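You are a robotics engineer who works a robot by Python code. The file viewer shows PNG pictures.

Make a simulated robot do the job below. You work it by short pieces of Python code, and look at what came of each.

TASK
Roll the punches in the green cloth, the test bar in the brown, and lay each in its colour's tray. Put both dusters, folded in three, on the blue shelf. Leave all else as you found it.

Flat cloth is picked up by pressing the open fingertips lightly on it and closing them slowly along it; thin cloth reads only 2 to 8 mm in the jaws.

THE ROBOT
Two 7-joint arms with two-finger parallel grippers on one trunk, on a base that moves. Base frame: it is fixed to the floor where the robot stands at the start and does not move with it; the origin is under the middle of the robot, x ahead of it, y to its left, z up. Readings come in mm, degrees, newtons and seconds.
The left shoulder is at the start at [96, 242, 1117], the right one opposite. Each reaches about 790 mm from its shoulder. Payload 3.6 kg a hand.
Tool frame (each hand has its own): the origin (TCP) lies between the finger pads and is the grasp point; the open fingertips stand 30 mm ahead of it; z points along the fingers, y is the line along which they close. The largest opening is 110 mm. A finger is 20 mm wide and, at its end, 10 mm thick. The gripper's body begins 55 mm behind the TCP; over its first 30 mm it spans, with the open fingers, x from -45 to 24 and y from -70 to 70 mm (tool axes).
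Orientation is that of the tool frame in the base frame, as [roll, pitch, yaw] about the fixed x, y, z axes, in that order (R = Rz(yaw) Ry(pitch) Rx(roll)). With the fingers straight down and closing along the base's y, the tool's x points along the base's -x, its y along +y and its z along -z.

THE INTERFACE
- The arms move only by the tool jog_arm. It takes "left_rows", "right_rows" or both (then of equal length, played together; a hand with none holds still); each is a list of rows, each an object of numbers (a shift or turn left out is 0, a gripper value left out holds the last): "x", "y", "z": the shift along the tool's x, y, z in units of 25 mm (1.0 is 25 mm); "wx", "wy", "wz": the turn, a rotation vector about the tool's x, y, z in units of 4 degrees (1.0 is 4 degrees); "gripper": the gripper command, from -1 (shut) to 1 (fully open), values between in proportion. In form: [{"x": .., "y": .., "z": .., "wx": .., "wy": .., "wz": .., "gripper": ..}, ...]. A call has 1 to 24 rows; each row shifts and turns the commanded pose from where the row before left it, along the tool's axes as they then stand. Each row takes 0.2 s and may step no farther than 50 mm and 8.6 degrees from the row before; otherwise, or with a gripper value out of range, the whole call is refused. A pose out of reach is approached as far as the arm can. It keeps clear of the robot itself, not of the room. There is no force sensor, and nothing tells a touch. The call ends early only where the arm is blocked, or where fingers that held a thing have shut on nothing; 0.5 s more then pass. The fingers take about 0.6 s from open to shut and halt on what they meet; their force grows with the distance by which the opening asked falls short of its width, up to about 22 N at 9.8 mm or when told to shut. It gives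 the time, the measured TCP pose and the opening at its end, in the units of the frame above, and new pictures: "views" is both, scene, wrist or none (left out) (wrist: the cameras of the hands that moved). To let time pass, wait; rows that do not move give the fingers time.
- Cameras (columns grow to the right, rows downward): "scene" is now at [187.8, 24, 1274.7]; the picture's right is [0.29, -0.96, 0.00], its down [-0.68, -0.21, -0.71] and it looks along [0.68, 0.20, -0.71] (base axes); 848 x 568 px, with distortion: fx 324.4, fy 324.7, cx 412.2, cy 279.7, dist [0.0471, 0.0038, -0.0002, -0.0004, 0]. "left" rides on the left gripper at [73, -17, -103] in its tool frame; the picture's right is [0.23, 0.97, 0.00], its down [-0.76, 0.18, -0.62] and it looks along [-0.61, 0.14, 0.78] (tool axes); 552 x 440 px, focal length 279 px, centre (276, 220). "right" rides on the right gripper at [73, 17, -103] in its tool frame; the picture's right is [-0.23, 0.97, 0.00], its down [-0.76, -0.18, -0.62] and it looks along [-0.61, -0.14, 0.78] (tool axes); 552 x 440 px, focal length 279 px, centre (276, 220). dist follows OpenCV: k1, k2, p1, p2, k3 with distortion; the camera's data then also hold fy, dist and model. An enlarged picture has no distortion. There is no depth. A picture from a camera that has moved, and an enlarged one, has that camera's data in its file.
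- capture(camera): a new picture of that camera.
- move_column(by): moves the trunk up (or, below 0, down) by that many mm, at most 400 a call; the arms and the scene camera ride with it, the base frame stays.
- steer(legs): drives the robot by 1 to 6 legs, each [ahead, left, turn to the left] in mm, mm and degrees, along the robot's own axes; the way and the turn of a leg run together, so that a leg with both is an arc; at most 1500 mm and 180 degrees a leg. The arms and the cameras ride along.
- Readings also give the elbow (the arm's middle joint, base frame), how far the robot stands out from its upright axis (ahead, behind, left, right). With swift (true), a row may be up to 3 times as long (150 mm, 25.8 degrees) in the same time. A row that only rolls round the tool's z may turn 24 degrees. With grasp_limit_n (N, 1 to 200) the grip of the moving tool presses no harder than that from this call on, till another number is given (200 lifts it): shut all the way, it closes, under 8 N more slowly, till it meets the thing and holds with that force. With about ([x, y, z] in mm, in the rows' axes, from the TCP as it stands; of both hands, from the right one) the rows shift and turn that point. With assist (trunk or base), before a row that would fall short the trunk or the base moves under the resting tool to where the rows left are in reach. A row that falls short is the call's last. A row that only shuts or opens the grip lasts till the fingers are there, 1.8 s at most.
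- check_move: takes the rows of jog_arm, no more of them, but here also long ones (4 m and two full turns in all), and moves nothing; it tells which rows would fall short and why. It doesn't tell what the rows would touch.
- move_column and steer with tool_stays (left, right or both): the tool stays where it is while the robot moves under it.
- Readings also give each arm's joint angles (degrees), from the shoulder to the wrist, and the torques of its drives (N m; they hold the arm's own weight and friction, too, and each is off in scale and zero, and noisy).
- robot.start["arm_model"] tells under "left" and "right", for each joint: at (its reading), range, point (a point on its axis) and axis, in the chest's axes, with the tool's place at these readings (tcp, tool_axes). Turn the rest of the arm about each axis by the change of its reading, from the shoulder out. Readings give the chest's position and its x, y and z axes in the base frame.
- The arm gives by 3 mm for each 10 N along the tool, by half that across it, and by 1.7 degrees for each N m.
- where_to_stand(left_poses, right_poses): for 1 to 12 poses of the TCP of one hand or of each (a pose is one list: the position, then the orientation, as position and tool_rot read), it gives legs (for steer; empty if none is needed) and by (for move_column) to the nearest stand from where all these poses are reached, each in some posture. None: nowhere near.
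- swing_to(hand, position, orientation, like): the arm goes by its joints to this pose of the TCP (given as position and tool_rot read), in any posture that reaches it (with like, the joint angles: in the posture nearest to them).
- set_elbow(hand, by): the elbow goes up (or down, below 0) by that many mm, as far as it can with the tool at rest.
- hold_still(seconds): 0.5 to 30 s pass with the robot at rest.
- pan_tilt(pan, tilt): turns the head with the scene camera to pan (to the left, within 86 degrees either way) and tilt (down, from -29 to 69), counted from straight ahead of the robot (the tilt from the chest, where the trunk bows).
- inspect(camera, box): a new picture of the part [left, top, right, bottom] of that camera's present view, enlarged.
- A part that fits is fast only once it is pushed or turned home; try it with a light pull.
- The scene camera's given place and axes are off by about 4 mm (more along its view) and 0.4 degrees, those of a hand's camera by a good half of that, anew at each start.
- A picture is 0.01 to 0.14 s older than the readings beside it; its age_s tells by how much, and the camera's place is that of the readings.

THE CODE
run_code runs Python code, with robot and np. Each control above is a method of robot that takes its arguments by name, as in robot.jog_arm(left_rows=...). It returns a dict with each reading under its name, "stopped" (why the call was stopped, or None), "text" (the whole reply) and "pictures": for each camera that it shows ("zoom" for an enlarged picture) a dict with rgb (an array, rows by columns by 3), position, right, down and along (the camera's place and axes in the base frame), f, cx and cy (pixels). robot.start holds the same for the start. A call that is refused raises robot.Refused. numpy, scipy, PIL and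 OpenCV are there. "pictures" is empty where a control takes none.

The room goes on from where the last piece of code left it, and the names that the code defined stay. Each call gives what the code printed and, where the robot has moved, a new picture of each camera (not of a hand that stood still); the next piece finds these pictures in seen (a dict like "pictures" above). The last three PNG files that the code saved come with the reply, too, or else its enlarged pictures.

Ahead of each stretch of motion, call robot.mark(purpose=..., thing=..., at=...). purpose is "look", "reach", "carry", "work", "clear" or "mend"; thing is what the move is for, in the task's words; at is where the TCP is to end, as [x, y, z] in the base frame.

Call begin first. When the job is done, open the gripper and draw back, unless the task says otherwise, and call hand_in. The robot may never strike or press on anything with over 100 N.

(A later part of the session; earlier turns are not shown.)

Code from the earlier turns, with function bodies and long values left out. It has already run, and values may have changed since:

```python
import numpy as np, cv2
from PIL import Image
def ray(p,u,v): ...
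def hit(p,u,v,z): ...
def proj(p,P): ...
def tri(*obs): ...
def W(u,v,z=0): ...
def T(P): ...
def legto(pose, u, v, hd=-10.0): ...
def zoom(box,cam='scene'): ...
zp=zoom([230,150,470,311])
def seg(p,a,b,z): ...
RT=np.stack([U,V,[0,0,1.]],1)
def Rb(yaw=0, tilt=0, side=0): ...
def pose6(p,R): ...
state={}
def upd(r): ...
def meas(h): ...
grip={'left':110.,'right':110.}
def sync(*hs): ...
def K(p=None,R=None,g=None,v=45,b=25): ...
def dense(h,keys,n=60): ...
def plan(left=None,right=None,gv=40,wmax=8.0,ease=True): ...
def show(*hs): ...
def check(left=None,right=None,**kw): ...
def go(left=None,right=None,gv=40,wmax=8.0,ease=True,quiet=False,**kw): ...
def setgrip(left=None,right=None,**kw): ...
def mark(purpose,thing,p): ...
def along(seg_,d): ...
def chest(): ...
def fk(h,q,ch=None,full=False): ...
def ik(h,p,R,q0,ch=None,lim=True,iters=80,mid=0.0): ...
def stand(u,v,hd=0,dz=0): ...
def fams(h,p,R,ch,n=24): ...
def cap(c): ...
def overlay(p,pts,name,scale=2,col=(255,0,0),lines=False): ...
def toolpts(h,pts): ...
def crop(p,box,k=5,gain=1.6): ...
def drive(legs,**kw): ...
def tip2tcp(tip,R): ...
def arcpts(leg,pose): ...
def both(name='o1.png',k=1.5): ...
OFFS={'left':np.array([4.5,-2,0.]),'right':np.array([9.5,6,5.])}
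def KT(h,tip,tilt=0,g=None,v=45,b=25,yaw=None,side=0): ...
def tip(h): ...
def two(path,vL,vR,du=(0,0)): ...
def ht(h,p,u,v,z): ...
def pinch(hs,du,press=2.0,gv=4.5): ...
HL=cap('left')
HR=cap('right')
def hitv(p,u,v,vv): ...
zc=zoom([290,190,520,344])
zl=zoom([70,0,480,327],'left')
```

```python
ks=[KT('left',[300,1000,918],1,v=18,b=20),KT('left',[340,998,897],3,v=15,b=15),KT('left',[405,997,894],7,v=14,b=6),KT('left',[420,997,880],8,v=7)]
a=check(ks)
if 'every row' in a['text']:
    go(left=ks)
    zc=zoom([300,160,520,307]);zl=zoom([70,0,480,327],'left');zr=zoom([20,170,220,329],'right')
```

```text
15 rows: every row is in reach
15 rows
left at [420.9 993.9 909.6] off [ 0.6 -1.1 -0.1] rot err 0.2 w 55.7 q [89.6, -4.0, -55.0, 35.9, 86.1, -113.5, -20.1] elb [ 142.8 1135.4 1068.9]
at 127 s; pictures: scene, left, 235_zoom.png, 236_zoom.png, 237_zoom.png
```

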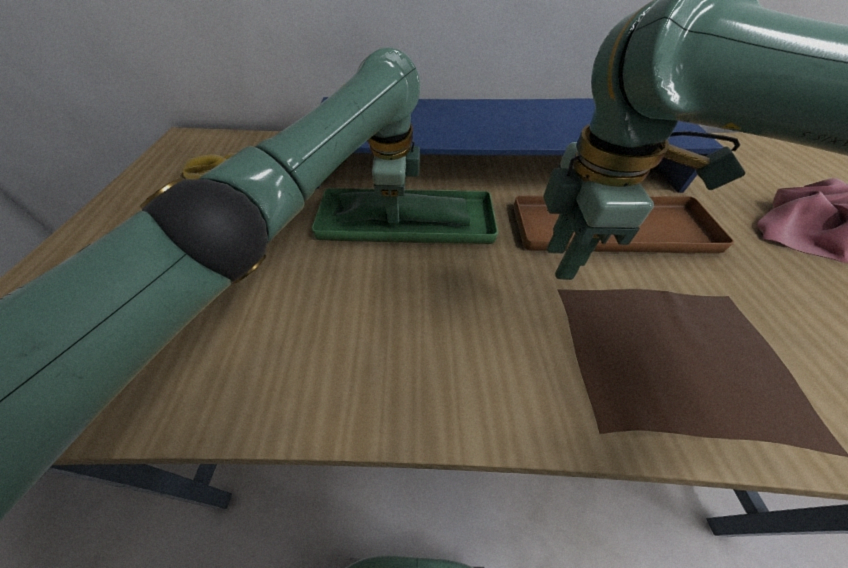

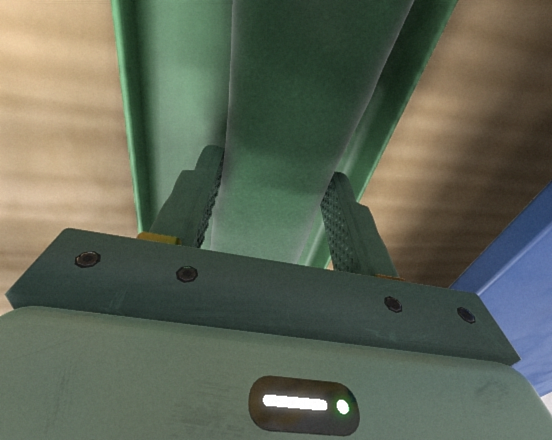

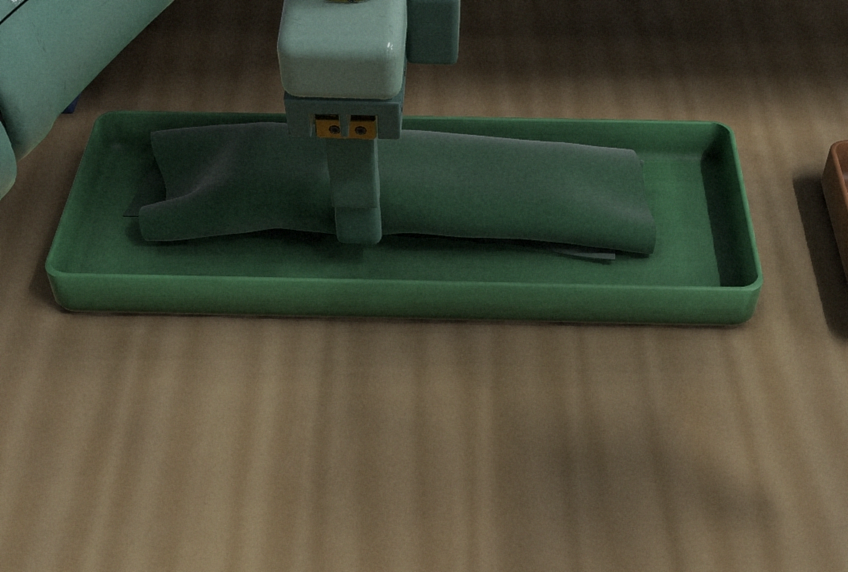

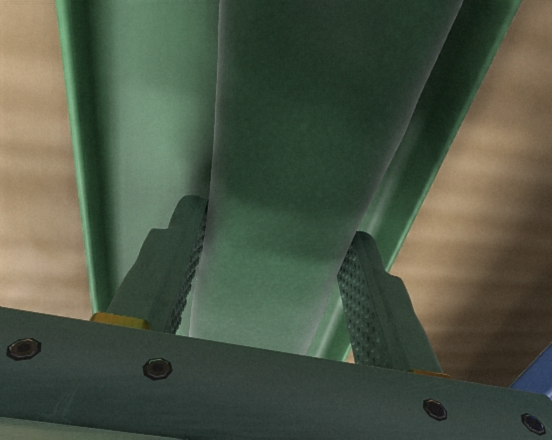

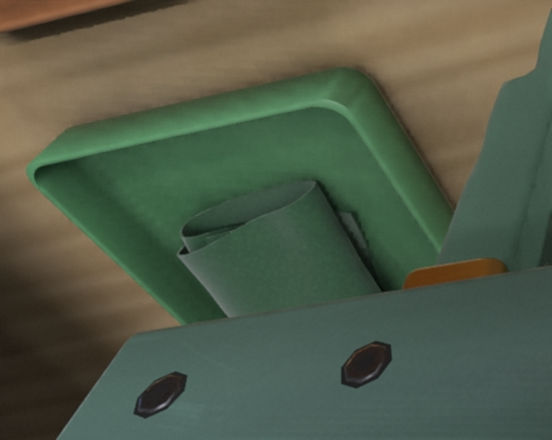

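```python
ks=[KT('left',[428,997,866],7.5,v=6)]
a=check(ks)
go(left=ks);print(tip('left'),state['left_joint torques'])
zc=zoom([300,160,520,307]);zr=zoom([20,170,220,329],'right')
```

```text
4 rows: every row is in reach
4 rows
left at [428.3 993.9 896.2] off [-0.3 -1.1  0.5] rot err 0.2 w 55.7 q [90.9, -7.1, -55.5, 27.2, 83.2, -107.4, -26.7] elb [ 140.7 1119.8 1077.2]
[427.8 995.9 866.5] [22.53, -0.72, 3.35, 3.07, 0.07, 0.1, -0.01]
at 128 s; pictures: scene, left, 241_zoom.png, 242_zoom.png
```

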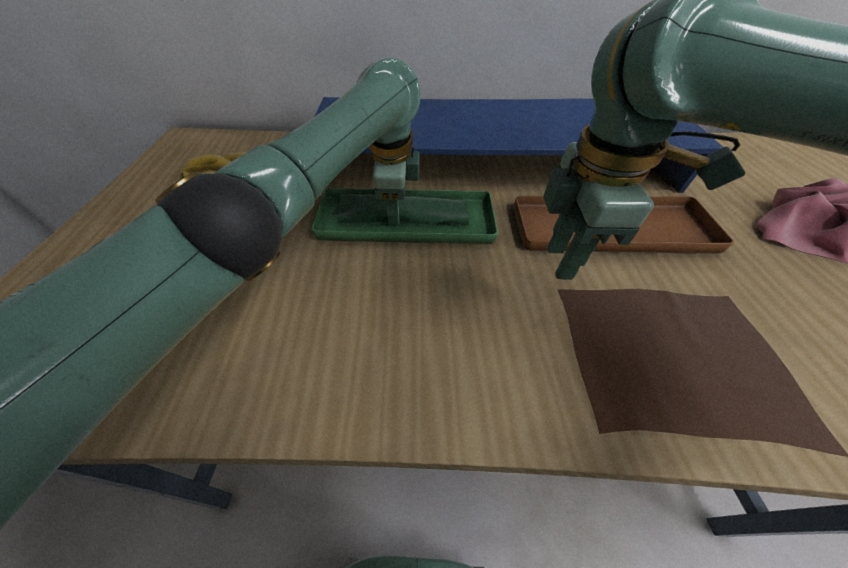

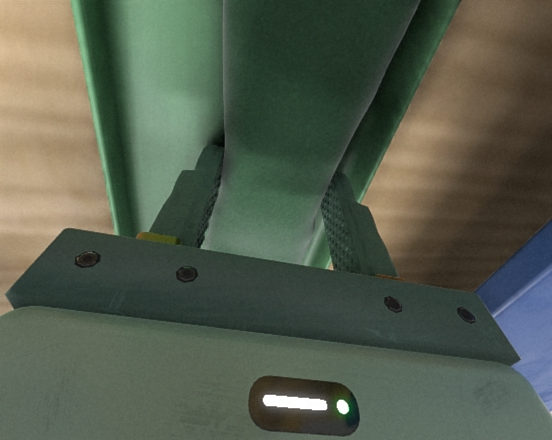

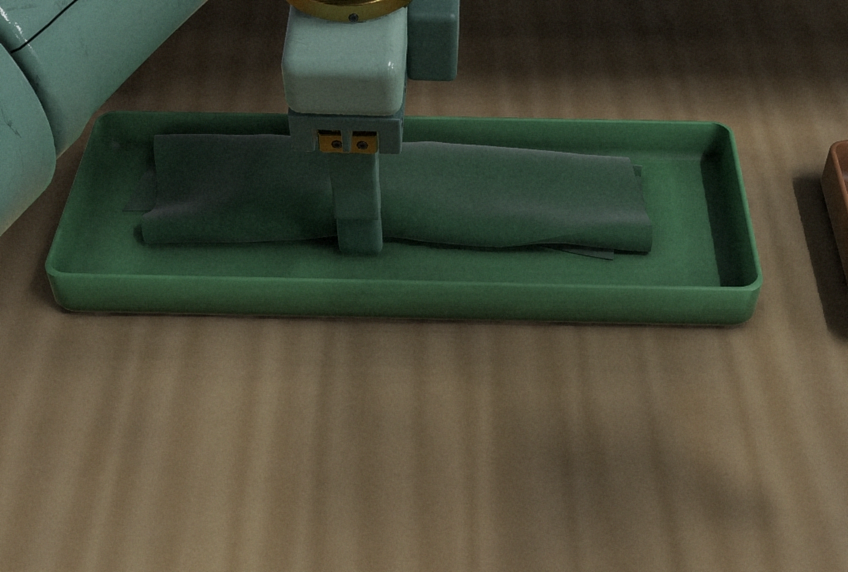

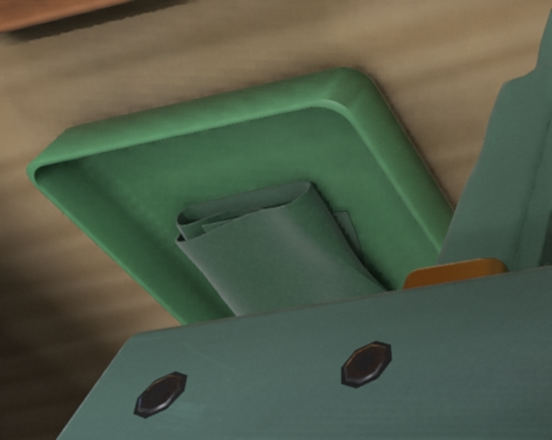

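```python
go(left=[KT('left',[428.5,997,864.5],7.5,v=6)])
mark('clear','the green roll',[380,1080,990])
grip['left']=56
go(left=[KT('left',[428.5,997,865.5],7.5,g=67,v=6,b=0),KT('left',[423,997,915],7,v=18,b=20),KT('left',[370,1090,965],4,g=60,v=35)],gv=4)
zc=zoom([300,160,520,307]);zr=zoom([20,170,220,329],'right')
zb=zoom([70,215,230,322])
```

```text
1 rows
left at [428.8 993.9 896. ] off [-0.3 -1.1  1.8] rot err 0.2 w 55.7 q [91.2, -7.6, -55.5, 25.9, 83.1, -106.8, -27.6] elb [ 140.3 1116.7 1078. ]
10 rows
left at [ 372.5 1086.9  995. ] off [ 0.1 -1.1  0.1] rot err 0.3 w 60.4 q [91.3, 16.9, -55.0, 66.7, 120.0, -143.9, 7.2] elb [ 143.2 1248.9 1079. ]
at 132 s; pictures: scene, left, 246_zoom.png, 247_zoom.png, 248_zoom.png
```

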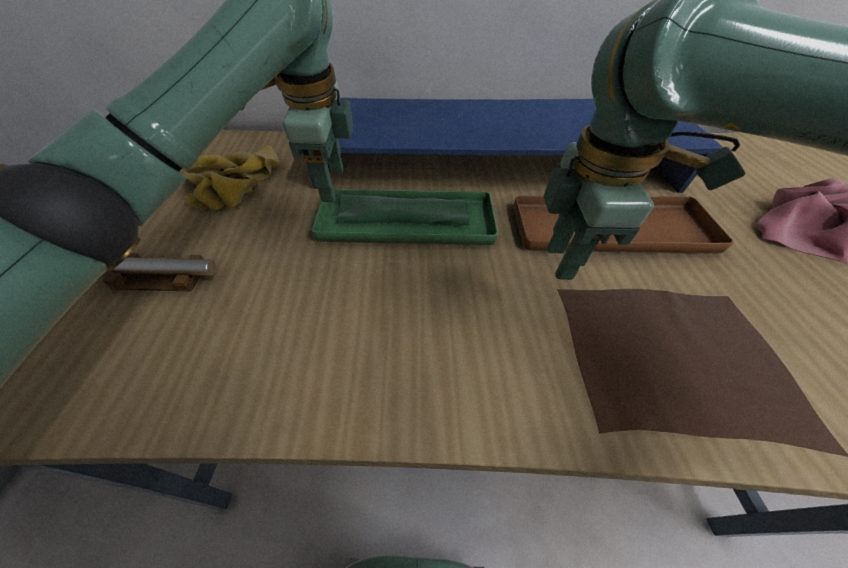

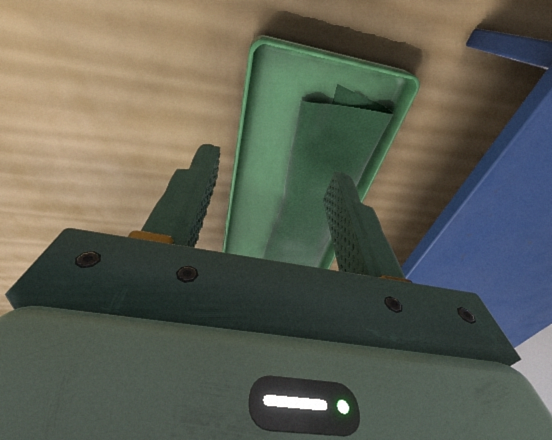

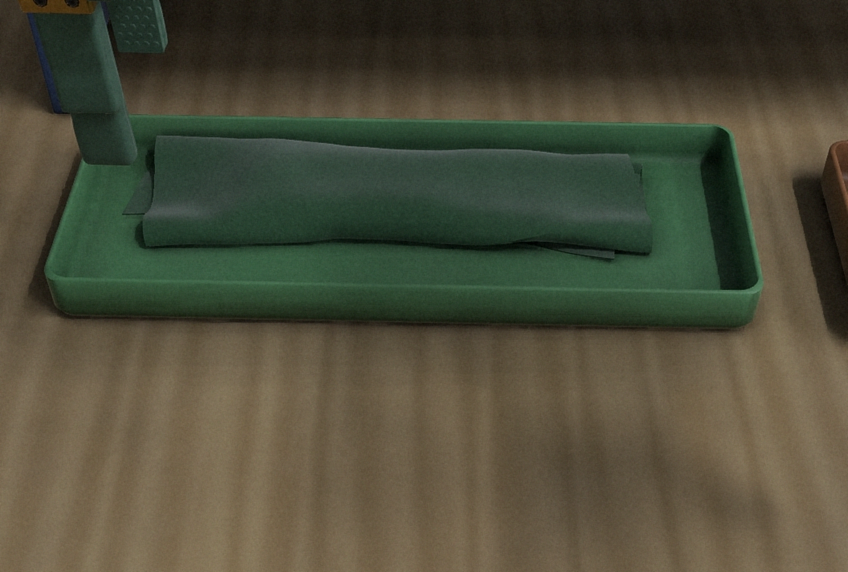

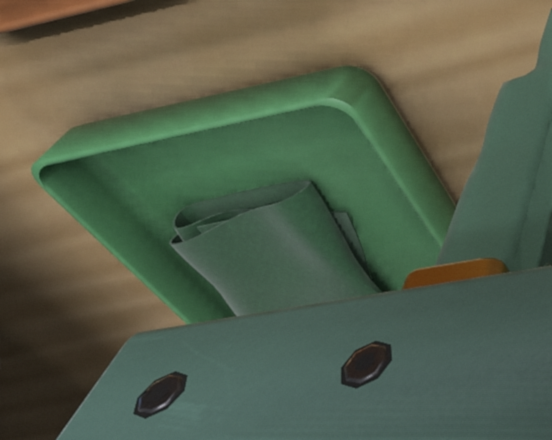

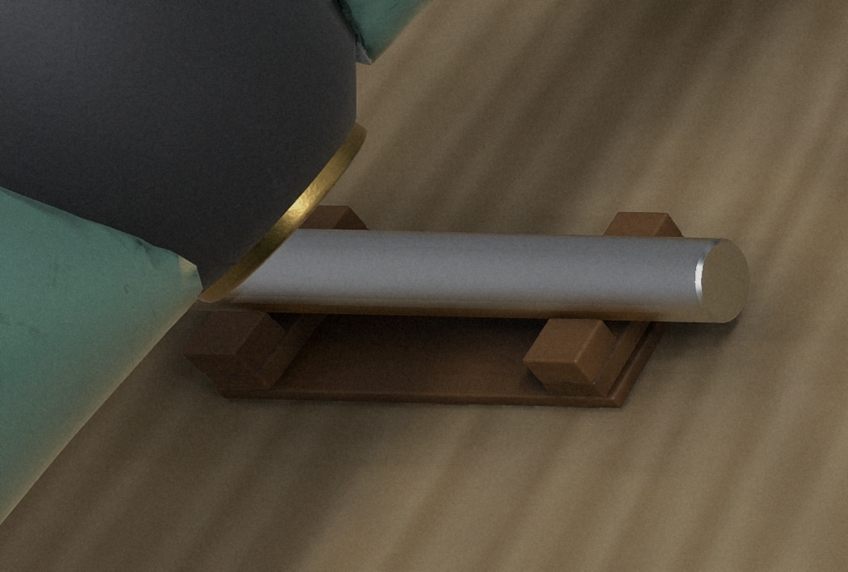

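```python
X,e=tri((zb,724,281),(zp,637,409));print(T(X),e);zbar=T(X)[2]
o,d1=ray(zb,680,237);o,d2=ray(zb,680,321);print('dia',np.linalg.norm(X-o)*np.arccos(d1@d2))
o,d1=ray(zp,450,411);o,d2=ray(zp,455,461);print('dia',np.linalg.norm(W(255,1366,zbar)-o)*np.arccos(d1@d2))
seg(zp,(260,464),(637,409),zbar)
zw=zoom([545,270,848,473])
S=cap('scene')
for n,uv in dict(BL=(558,290),BR=(729,296),FL=(600,433),FR=(846,456),b1=(640,289),b2=(690,296),f1=(650,431),f2=(740,440)).items(): print(n,T(hit(S,*uv,861)))
```

```text
[ 263.6 1276.2  881.9] [np.float64(0.7323465111124164), np.float64(0.7323465111125391)]
dia 24.592442409700148
dia 23.75749191195905
[ 263.7 1456.1  881.9] [ 262.6 1276.2  881.9] len 179.9 ang -90.3
BL [252.5 726.7 861. ]
BR [249.1 477.6 861. ]
FL [ 41.9 734.3 861. ]
FR [ 36.4 490.  861. ]
b1 [258.6 600.1 861. ]
b2 [247.2 532.8 861. ]
f1 [ 47.3 677.2 861. ]
f2 [ 44.1 584.9 861. ]
at 132 s; pictures: 250_zoom.png
```

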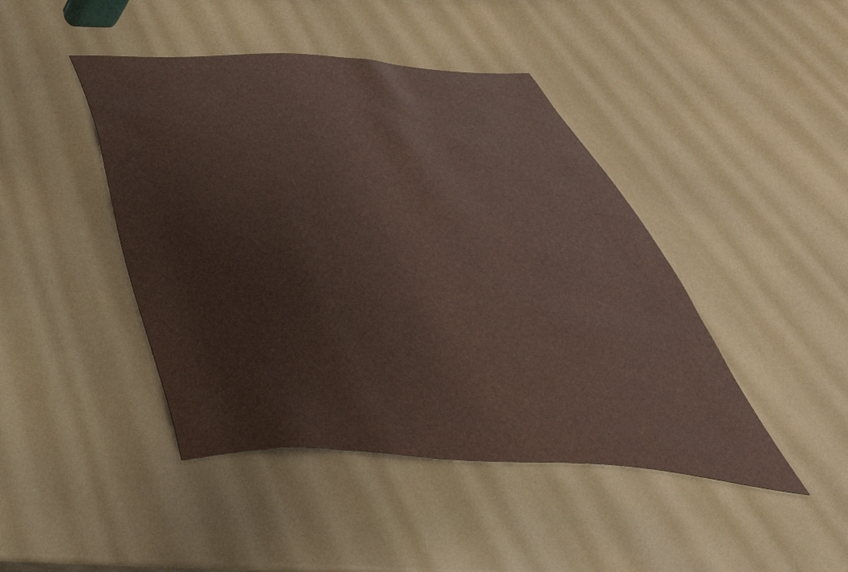

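```python
mark('reach','the test bar',[267,1364,903])
ks=[KT('left',[270,1366,955],0,g=50,yaw=-90.3,b=35),KT('left',[263,1366,905],0,yaw=-90.3,v=22)]
check(ks);go(left=ks)
H=cap('left');Image.fromarray(H['rgb']).resize((1104,880),Image.BICUBIC).save('o1.png')
print(overlay(H,[np.array([263,v,882])+OFFS['left'] for v in(1276,1366,1456)]+[np.array([263+d,1400,882])+OFFS['left'] for d in(-12,12)],'o1.png'))
```

```text
10 rows: every row is in reach
10 rows
left at [ 267.5 1363.5  935. ] off [-0.  -0.5  0. ] rot err 0.2 w 50.3 q [72.7, 61.5, -47.8, 90.7, 126.0, -134.0, -17.3] elb [  -0.8 1449.  1055.1]
[[251.7 254.9]
 [276.4 153.2]
 [324.9 -46.9]
 [268.3  89.8]
 [312.1 100.3]]
at 134 s; pictures: scene, left, o1.png
```

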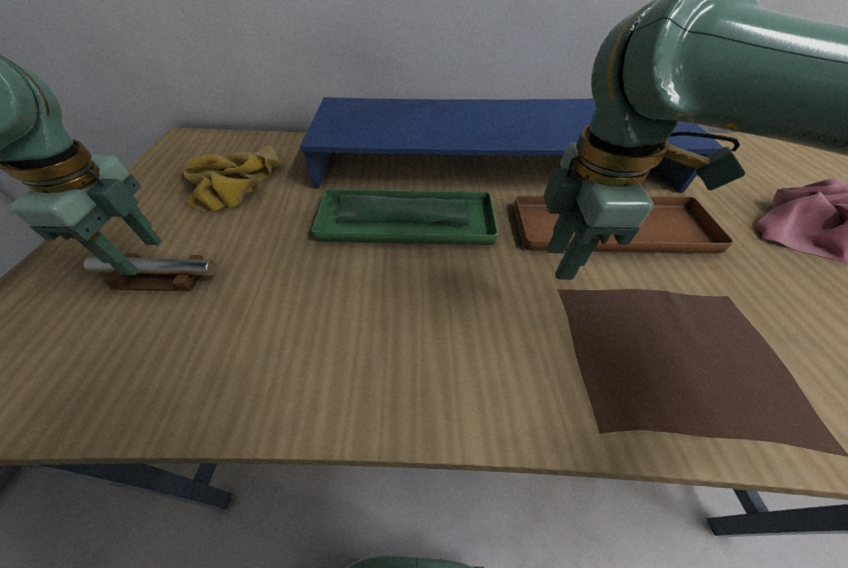

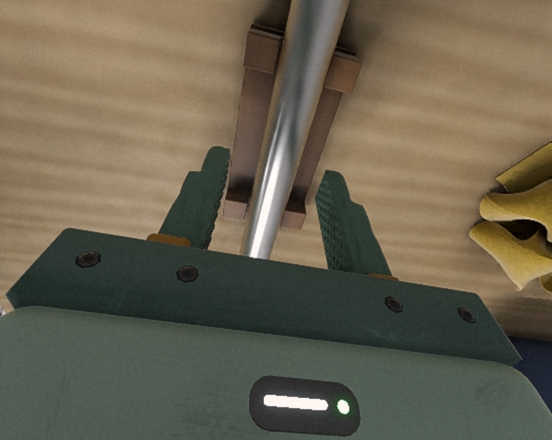

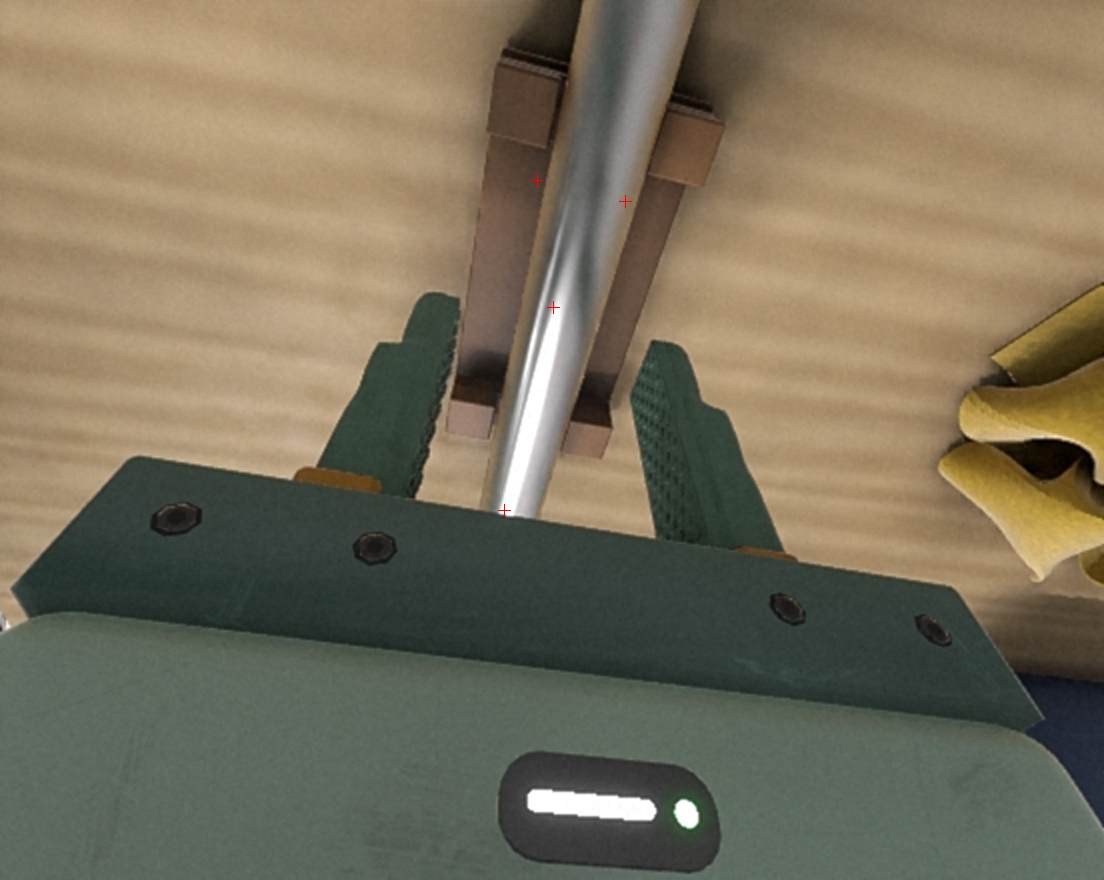

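```python
b1=ht('left',H,295.5,97,882);b2=ht('left',H,260,245,882);print(b1,b2,ht('left',H,300,62,878),ht('left',H,264.5,211,878))
ub=b1[0]+(b2[0]-b1[0])*(1366-b1[1])/(b2[1]-b1[1]);ang=np.degrees(np.arctan2(*(b2-b1)[[1,0]]));print(ub,ang)
go(left=[KT('left',[ub,1366,872],0,g=40,yaw=ang,v=13)])
setgrip(left=0);show('left')
if state['left_gripper_width']>18:
    mark('carry','the test bar',[163,602,895])
    ks=[KT('left',[ub,1366,925],yaw=ang,v=16,b=25),KT('left',[185,1120,940],yaw=-90,v=45)]
    check(ks);go(left=ks)
```

```text
[ 265.9 1399.7  882. ] [ 267.5 1288.3  882. ] [ 264.1 1415.5  878. ] [ 264.9 1318.5  878. ]
266.3479255292297 -89.16034350955805
4 rows
left at [ 270.7 1363.4  901.1] off [-0.2 -0.6 -0.9] rot err 0.2 w 41.3 q [67.5, 60.3, -46.1, 89.7, 119.1, -128.1, -21.1] elb [  -2.  1445.8 1039.2]
left width 24.9 None
left at [ 271.  1363.4  901.4] off [ 0.1 -0.6 -0.6] rot err 0.3 w 24.9 q [67.6, 60.2, -46.1, 89.5, 119.2, -128.2, -21.2] elb [  -2.  1444.8 1039.2]
11 rows: every row is in reach
11 rows
left at [ 189.7 1117.2  970. ] off [ 0.2 -0.8  0. ] rot err 0.2 w 24.9 q [92.1, 43.4, -70.0, 118.1, 138.3, -132.7, 33.5] elb [  86.3 1376.9 1086.9]
at 138 s; pictures: scene, left
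```

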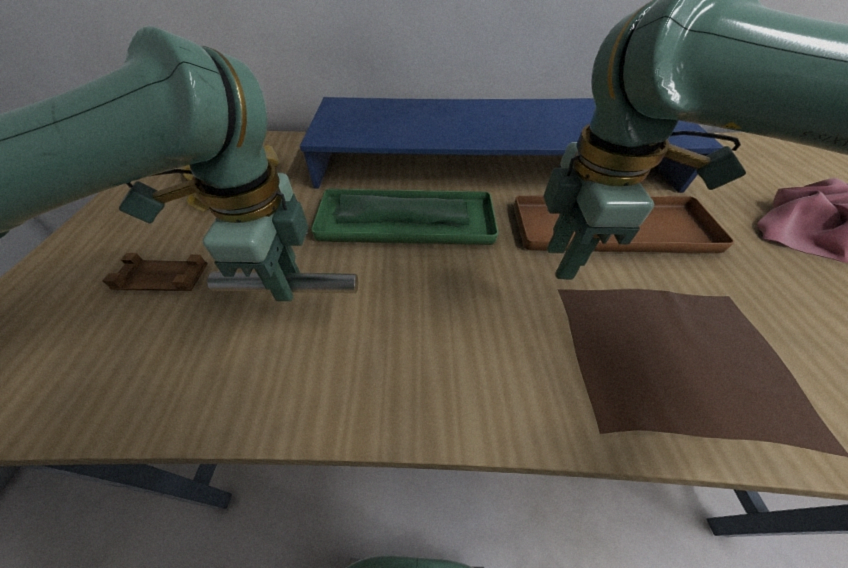

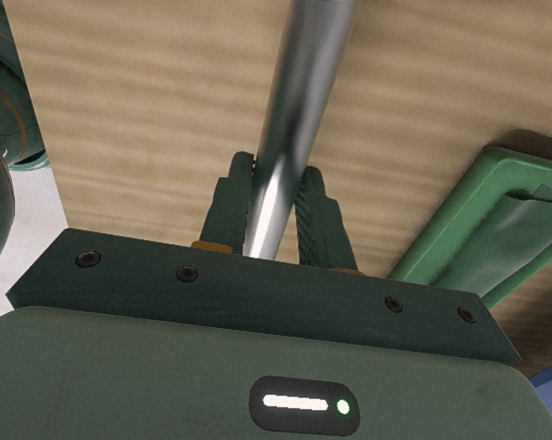

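```python
drive([legto(state['robot x, y, heading'],-266,570,-10)]);show('left','right')
S=cap('scene');zw=zoom([250,255,540,449])
```

```text
robot [-264.8  566.5] hd -0.1 None 141.3
left at [183.  745.  969.6] off [0. 0. 0.] rot err 0.0 w 24.9 q [92.0, 43.4, -70.0, 118.2, 138.2, -132.7, 33.5] elb [  73.8 1003.5 1085.9]
right at [225.7 404.2 994.1] off [0. 0. 0.] rot err 0.0 w 34.9 q [107.8, 39.3, -85.1, 106.5, 136.9, -119.1, 17.9] elb [  89.3  150.1 1147.1]
at 141 s; pictures: scene, right, left, 263_zoom.png
```

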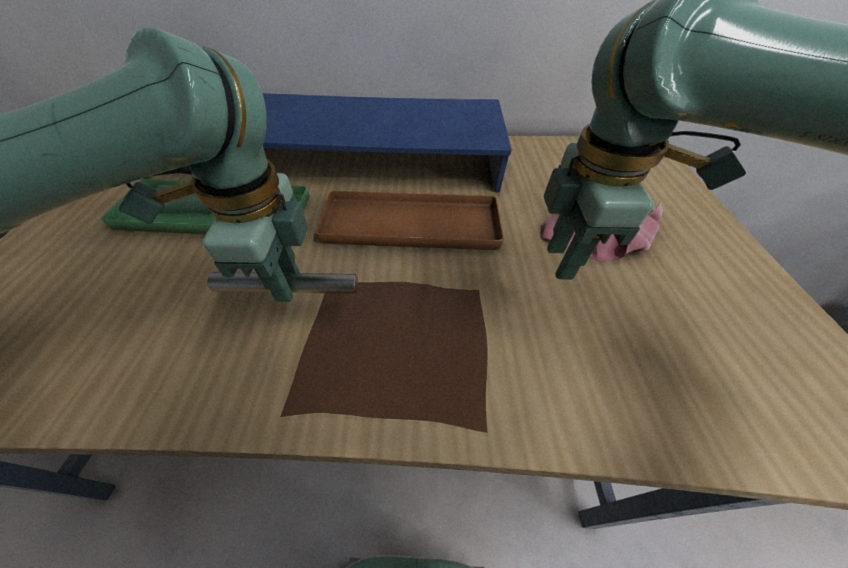

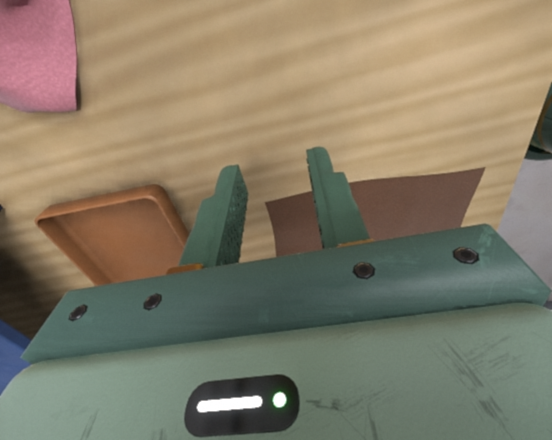

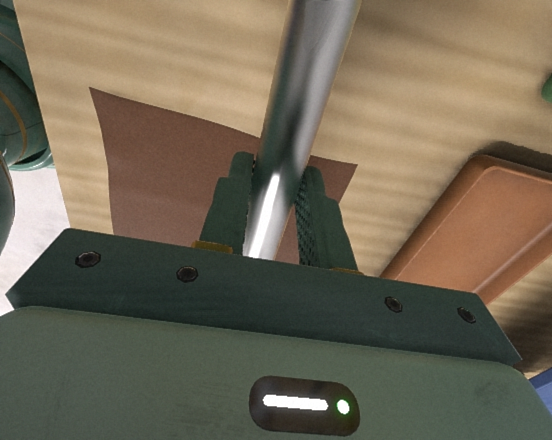

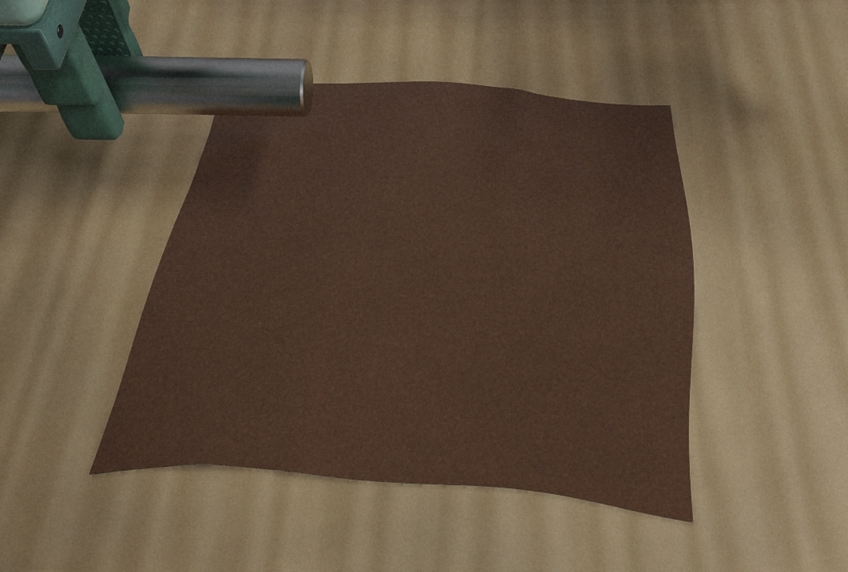

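```python
for n,uv in dict(b0=(320,84),b1=(430,81),b2=(520,90),b3=(600,102),BR=(671,105),r1=(693,260),r2=(690,400),FR=(693,521),f1=(540,491),f2=(400,482),f3=(200,464),FL=(90,474),l1=(150,290),l2=(213,118)).items(): print(n,T(hit(zw,*uv,861)))
Lb=seen['left'];Rb_=seen['right']
print('L',ht('left',Lb,89,87,861),ht('left',Lb,358,165,861),'R',ht('right',Rb_,265,202,861),ht('right',Rb_,485,168,861))
tp=tip('left');print(tp,T(hit(S,208,283,tp[2]+9)),T(hit(zw,308,87,tp[2]+9)))
print('tray',[T(hit(S,*uv,880)) for uv in((315,235),(503,239),(329,192),(496,196))])
```

```text
b0 [253.2 672.9 861. ]
b1 [258.5 612.4 861. ]
b2 [254.7 562.5 861. ]
b3 [248.6 518.9 861. ]
BR [248.6 480.5 861. ]
r1 [154.1 477.5 861. ]
r2 [ 85.5 485.2 861. ]
FR [ 36.  488.5 861. ]
f1 [ 44.2 549.8 861. ]
f2 [ 44.7 607.2 861. ]
f3 [ 47.5 691.  861. ]
FL [ 41.1 735.4 861. ]
l1 [124.8 733.1 861. ]
l2 [226.7 726.6 861. ]
L [ 45.  737.9 861. ] [255.1 729.2 861. ] R [247.3 479.8 861. ] [ 40.6 487.7 861. ]
[178.6 747.1 939.6] [171.5 841.  948.6] [180.2 655.9 948.6]
tray [array([341.2, 764.4, 880. ]), array([348.5, 434.8, 880. ]), array([468.2, 767. , 880. ]), array([472.6, 433.4, 880. ])]
at 141 s; pictures: none, as the robot has not moved
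```

```python
mark('carry','the test bar',[165,601,894])
go(left=[KT('left',[161,603,905],yaw=-91.5,v=32,b=25),KT('left',[161,603,866],yaw=-91.5,v=11)]);print(tip('left'),state['left_joint torques'])
zw=zoom([290,270,510,417]);zl=zoom([130,60,430,299],'left')
```

```text
10 rows
left at [165.3 601.7 895.8] off [-0.2  0.7 -0.2] rot err 0.2 w 24.9 q [83.9, 18.9, -76.4, 109.6, 121.9, -128.3, 41.4] elb [ 121.7  882.7 1031.1]
[160.8 603.6 865.8] [16.94, -0.97, 10.21, 1.57, 0.2, 0.05, 0.05]
at 144 s; pictures: scene, left, 266_zoom.png, 267_zoom.png
```

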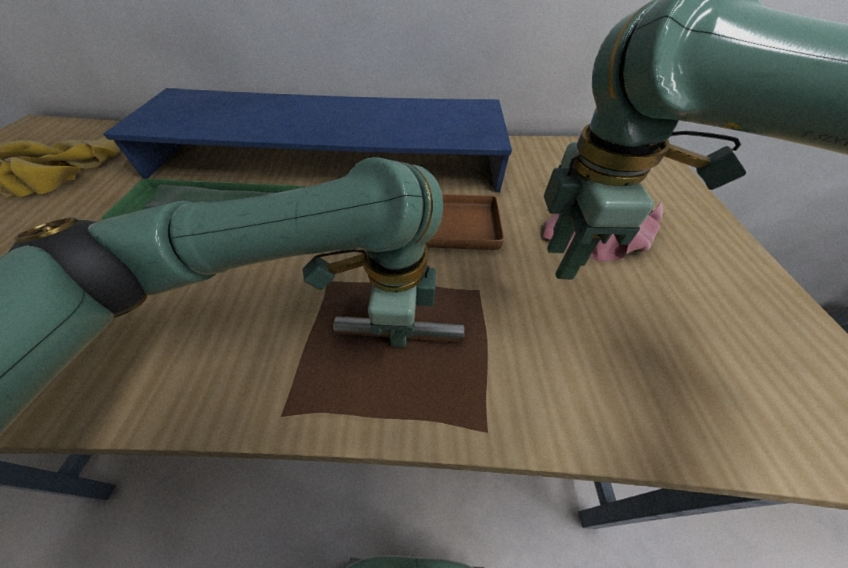

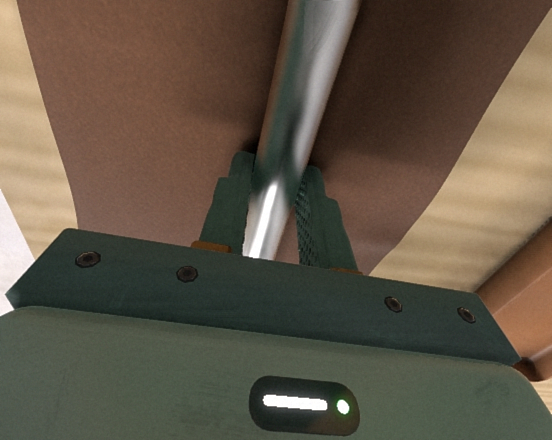

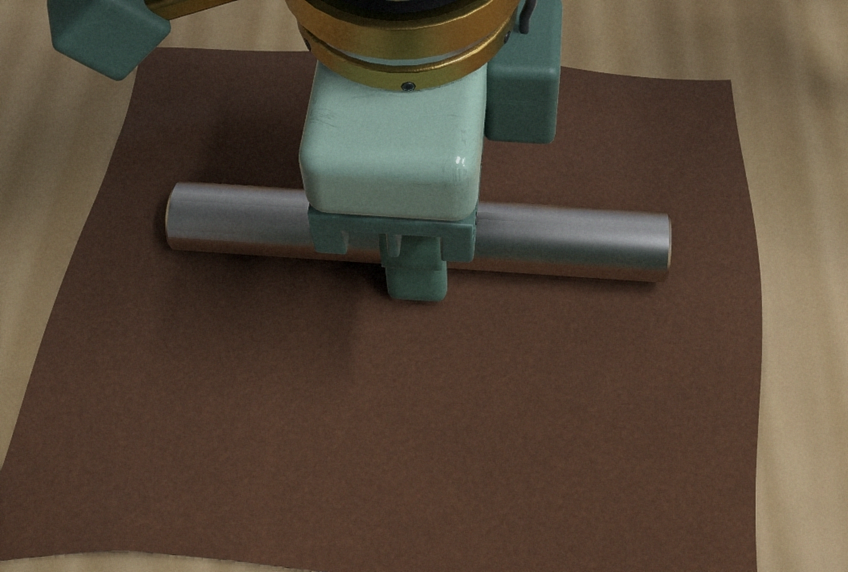

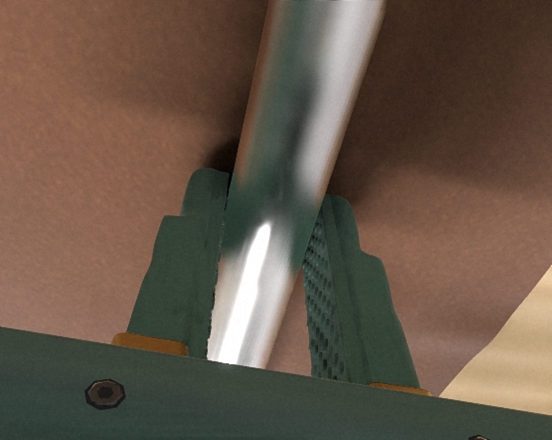

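```python
go(left=[KT('left',[161,603,863.7],yaw=-91.5,v=6)]);print(state['left_joint torques'])
mark('clear','the test bar',[200,650,930])
grip['left']=26
go(left=[K(None,None,38)],gv=4,ease=False)
zw=zoom([290,270,510,417]);zl=zoom([130,60,430,299],'left')
```

```text
1 rows
left at [165.2 602.  894.2] off [-0.3  1.   0.5] rot err 0.2 w 24.9 q [83.8, 18.8, -76.5, 109.5, 121.7, -128.3, 41.4] elb [ 121.6  882.8 1030.1]
[16.75, -0.79, 10.11, 1.58, 0.11, 0.09, 0.03]
3 rows
left at [164.9 600.7 893.8] off [-0.6 -0.3  0.1] rot err 0.1 w 37.9 q [83.7, 18.7, -76.5, 109.4, 121.6, -128.1, 41.3] elb [ 121.6  882.8 1030.1]
at 145 s; pictures: scene, left, 271_zoom.png, 272_zoom.png
```

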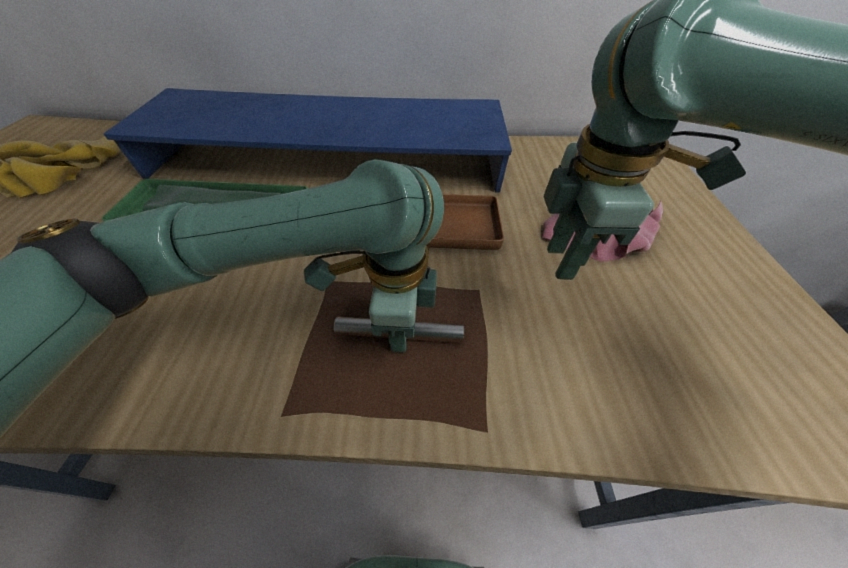

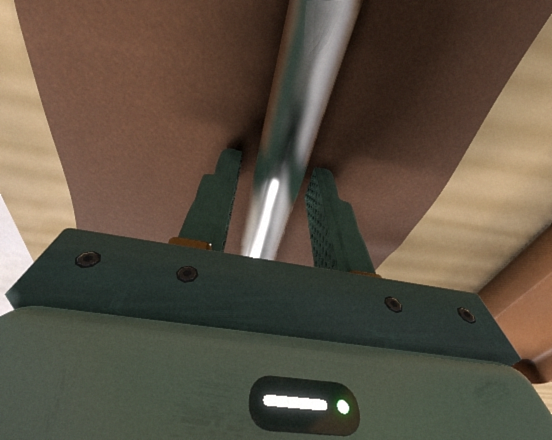

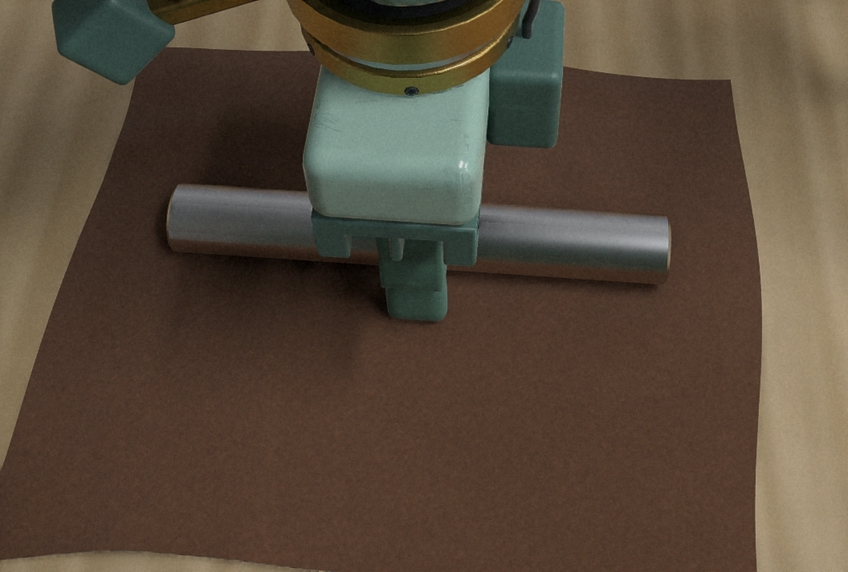

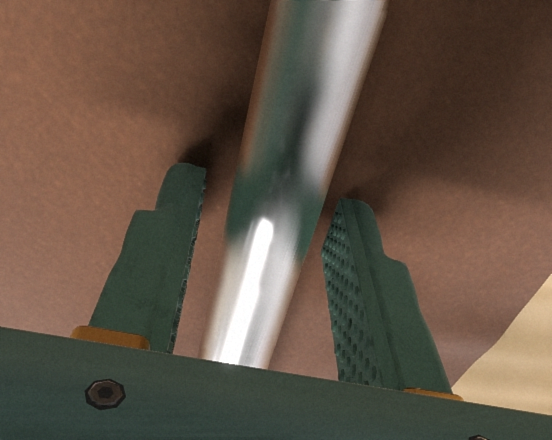

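```python
vL,vR=672,534
mark('reach','the far edge of the brown cloth',[236,670,890])
kl=[KT('left',[161,603,905],g=37,v=20,b=12),KT('left',[232,vL,905],g=36,v=30,b=15),KT('left',[232,vL,871],v=16)]
kr=[KT('right',[222,440,950],g=36,v=30,b=30),KT('right',[229.5,vR,910],v=35,b=20),KT('right',[229.5,vR,870],v=16)]
check(kl,kr);go(kl,kr)
HL=cap('left');HR=cap('right');both()
```

```text
9 rows: every row is in reach
9 rows
left at [236.1 671.1 901.7] off [-0.4  1.1  0.7] rot err 0.2 w 34.9 q [82.2, 26.5, -69.2, 100.7, 121.8, -131.0, 25.4] elb [ 108.3  924.2 1029.1]
right at [238.5 540.3 905.4] off [-0.5  0.3  0.4] rot err 0.1 w 34.9 q [98.1, 15.8, -88.9, 91.5, 121.3, -109.7, 22.0] elb [ 138.6  268.5 1098. ]
at 148 s; pictures: scene, right, left, o1.png
```

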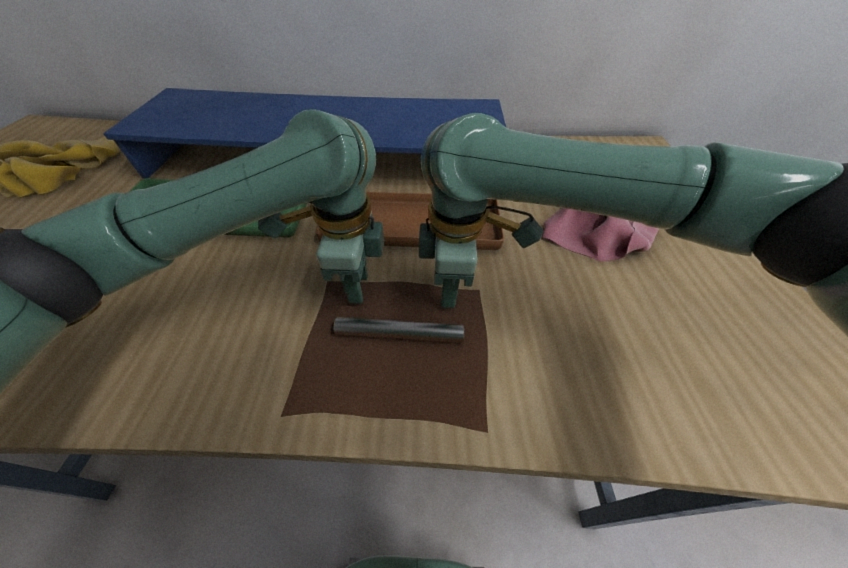

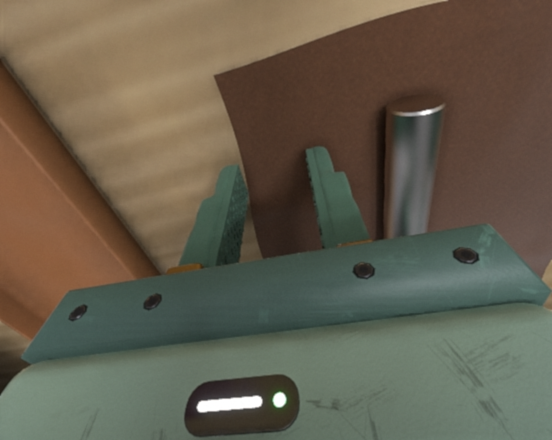

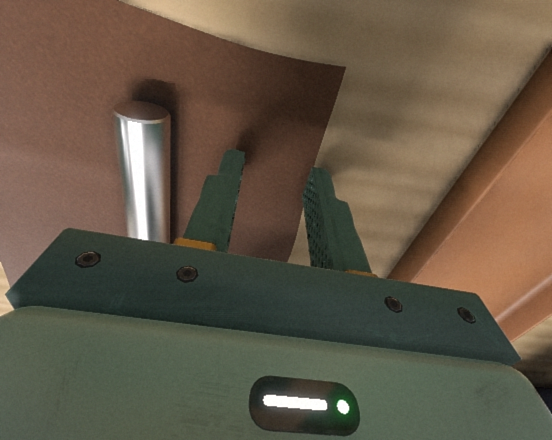

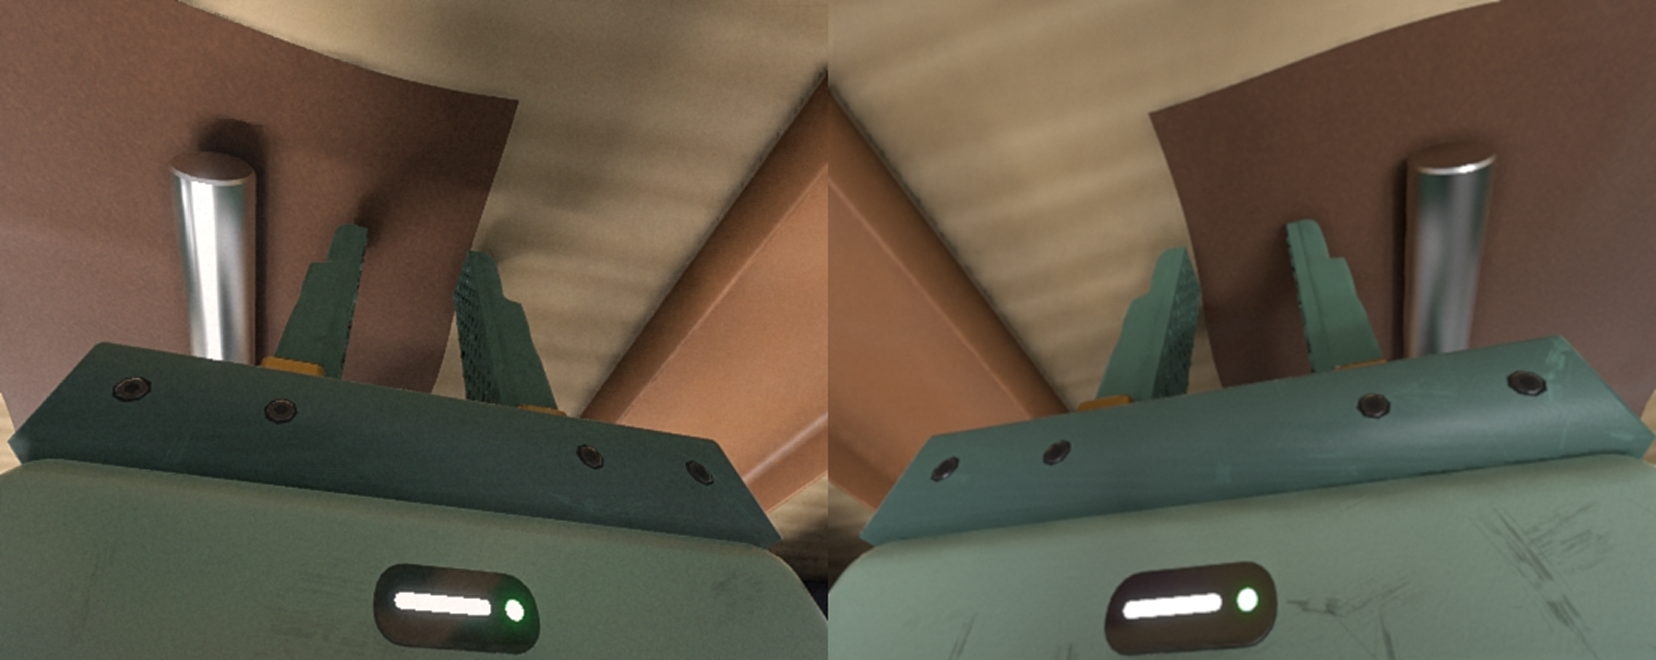

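```python
eL=ht('left',HL,314,163,861);eR=ht('right',HR,239,152,860);print(eL,eR,ht('left',HL,142,112,874),ht('right',HR,415,107,873))
mark('work','the far edge of the brown cloth',[222,670,889])
go([KT('left',[eL[0]-3-17.5,vL,858.8],v=6)],[KT('right',[eR[0]-3-17.5,vR,857.8],v=6)])
print(tip('left'),tip('right'))
pinch(('left','right'),((-13,0),(-13,0)))
zl=zoom([90,0,420,263],'left');zr=zoom([130,0,460,263],'right');print(tip('left'),tip('right'))
```

```text
[253. 678. 861.] [247.7 521.3 860. ] [164.7 692.6 874. ] [160.4 514.7 873. ]
3 rows
left at [236.3 670.8 891.3] off [-0.7  0.8  2.5] rot err 0.3 w 34.8 q [80.6, 26.4, -69.0, 100.4, 119.6, -130.1, 24.3] elb [ 105.3  922.4 1022. ]
right at [236.2 540.6 895.4] off [-0.5  0.6  2.6] rot err 0.2 w 34.9 q [96.8, 15.9, -89.2, 92.0, 119.5, -108.7, 21.9] elb [ 137.7  268.2 1091. ]
[231.9 672.7 861.3] [226.8 534.6 860.4]
8 rows
left at [223.1 670.3 891.4] off [-0.9  0.3  2.1] rot err 0.3 w 1.9 q [80.8, 27.5, -70.0, 103.6, 120.4, -129.5, 26.5] elb [ 103.4  928.1 1022.8]
right at [222.9 541.  895.1] off [-0.8  1.   1.7] rot err 0.1 w 1.8 q [97.1, 16.7, -89.7, 95.2, 119.7, -108.3, 24.2] elb [ 137.2  264.1 1092.2]
[218.5 672.1 861.4] [213.4 535.  860.1]
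at 151 s; pictures: scene, right, left, 281_zoom.png, 282_zoom.png
```

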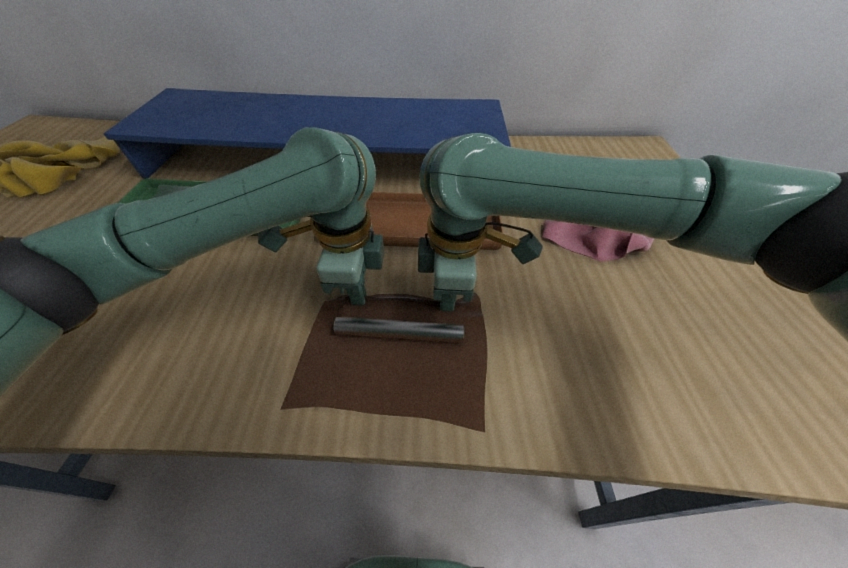

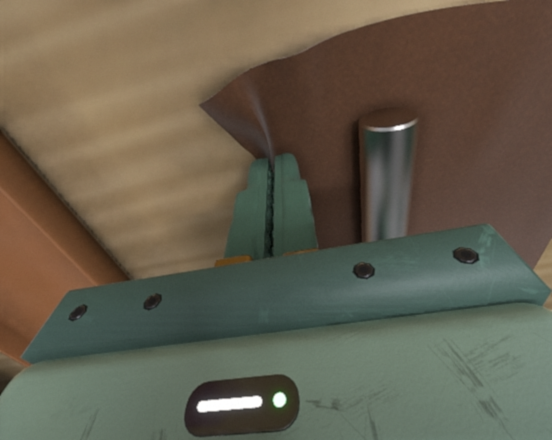

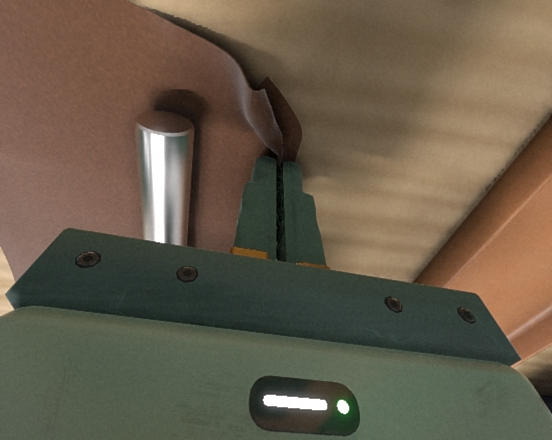

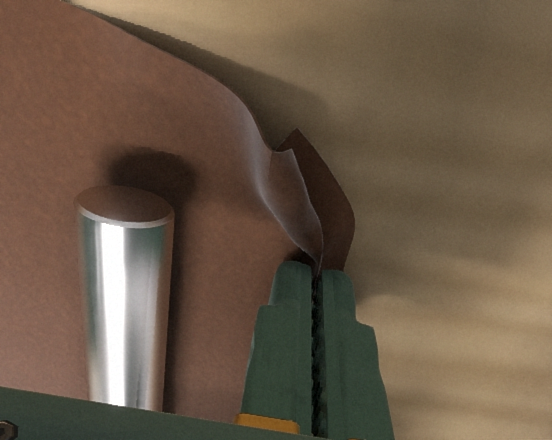

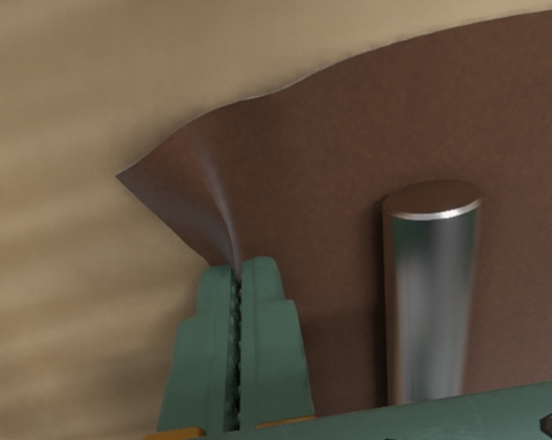

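```python
ubL=ht('left',zl,126,205,874)[0];ubR=ht('right',zr,432,198,873)[0];print(ubL,ubR)
mark('work','the brown cloth',[ubL-25,670,915])
path=[(48,880,4,None,9,8),(32,896,15,None,9,8),(14,902,27,None,9,8),(-2,898,38,None,8,6),(-8,894,43,None,6,5)]
kl,kr=two(path,vL,vR,du=(ubL,ubR));check(kl,kr);go(kl,kr)
zl=zoom([90,0,420,263],'left');zr=zoom([130,0,460,263],'right')
```

```text
165.15650262363707 159.5563161729655
14 rows: every row is in reach
14 rows
left at [146.  669.4 917.9] off [ 4.8 -0.6  2. ] rot err 1.8 w 1.9 q [81.6, 31.3, -86.8, 143.9, 88.9, -143.8, 65.3] elb [  95.1  945.9 1022.1]
right at [140.1 541.  921.8] off [-0.5  1.   0.9] rot err 0.3 w 1.9 q [109.6, 10.0, -108.6, 134.7, 90.4, -122.2, 80.5] elb [ 141.3  298.4 1150.9]
at 154 s; pictures: scene, right, left, 286_zoom.png, 287_zoom.png
```

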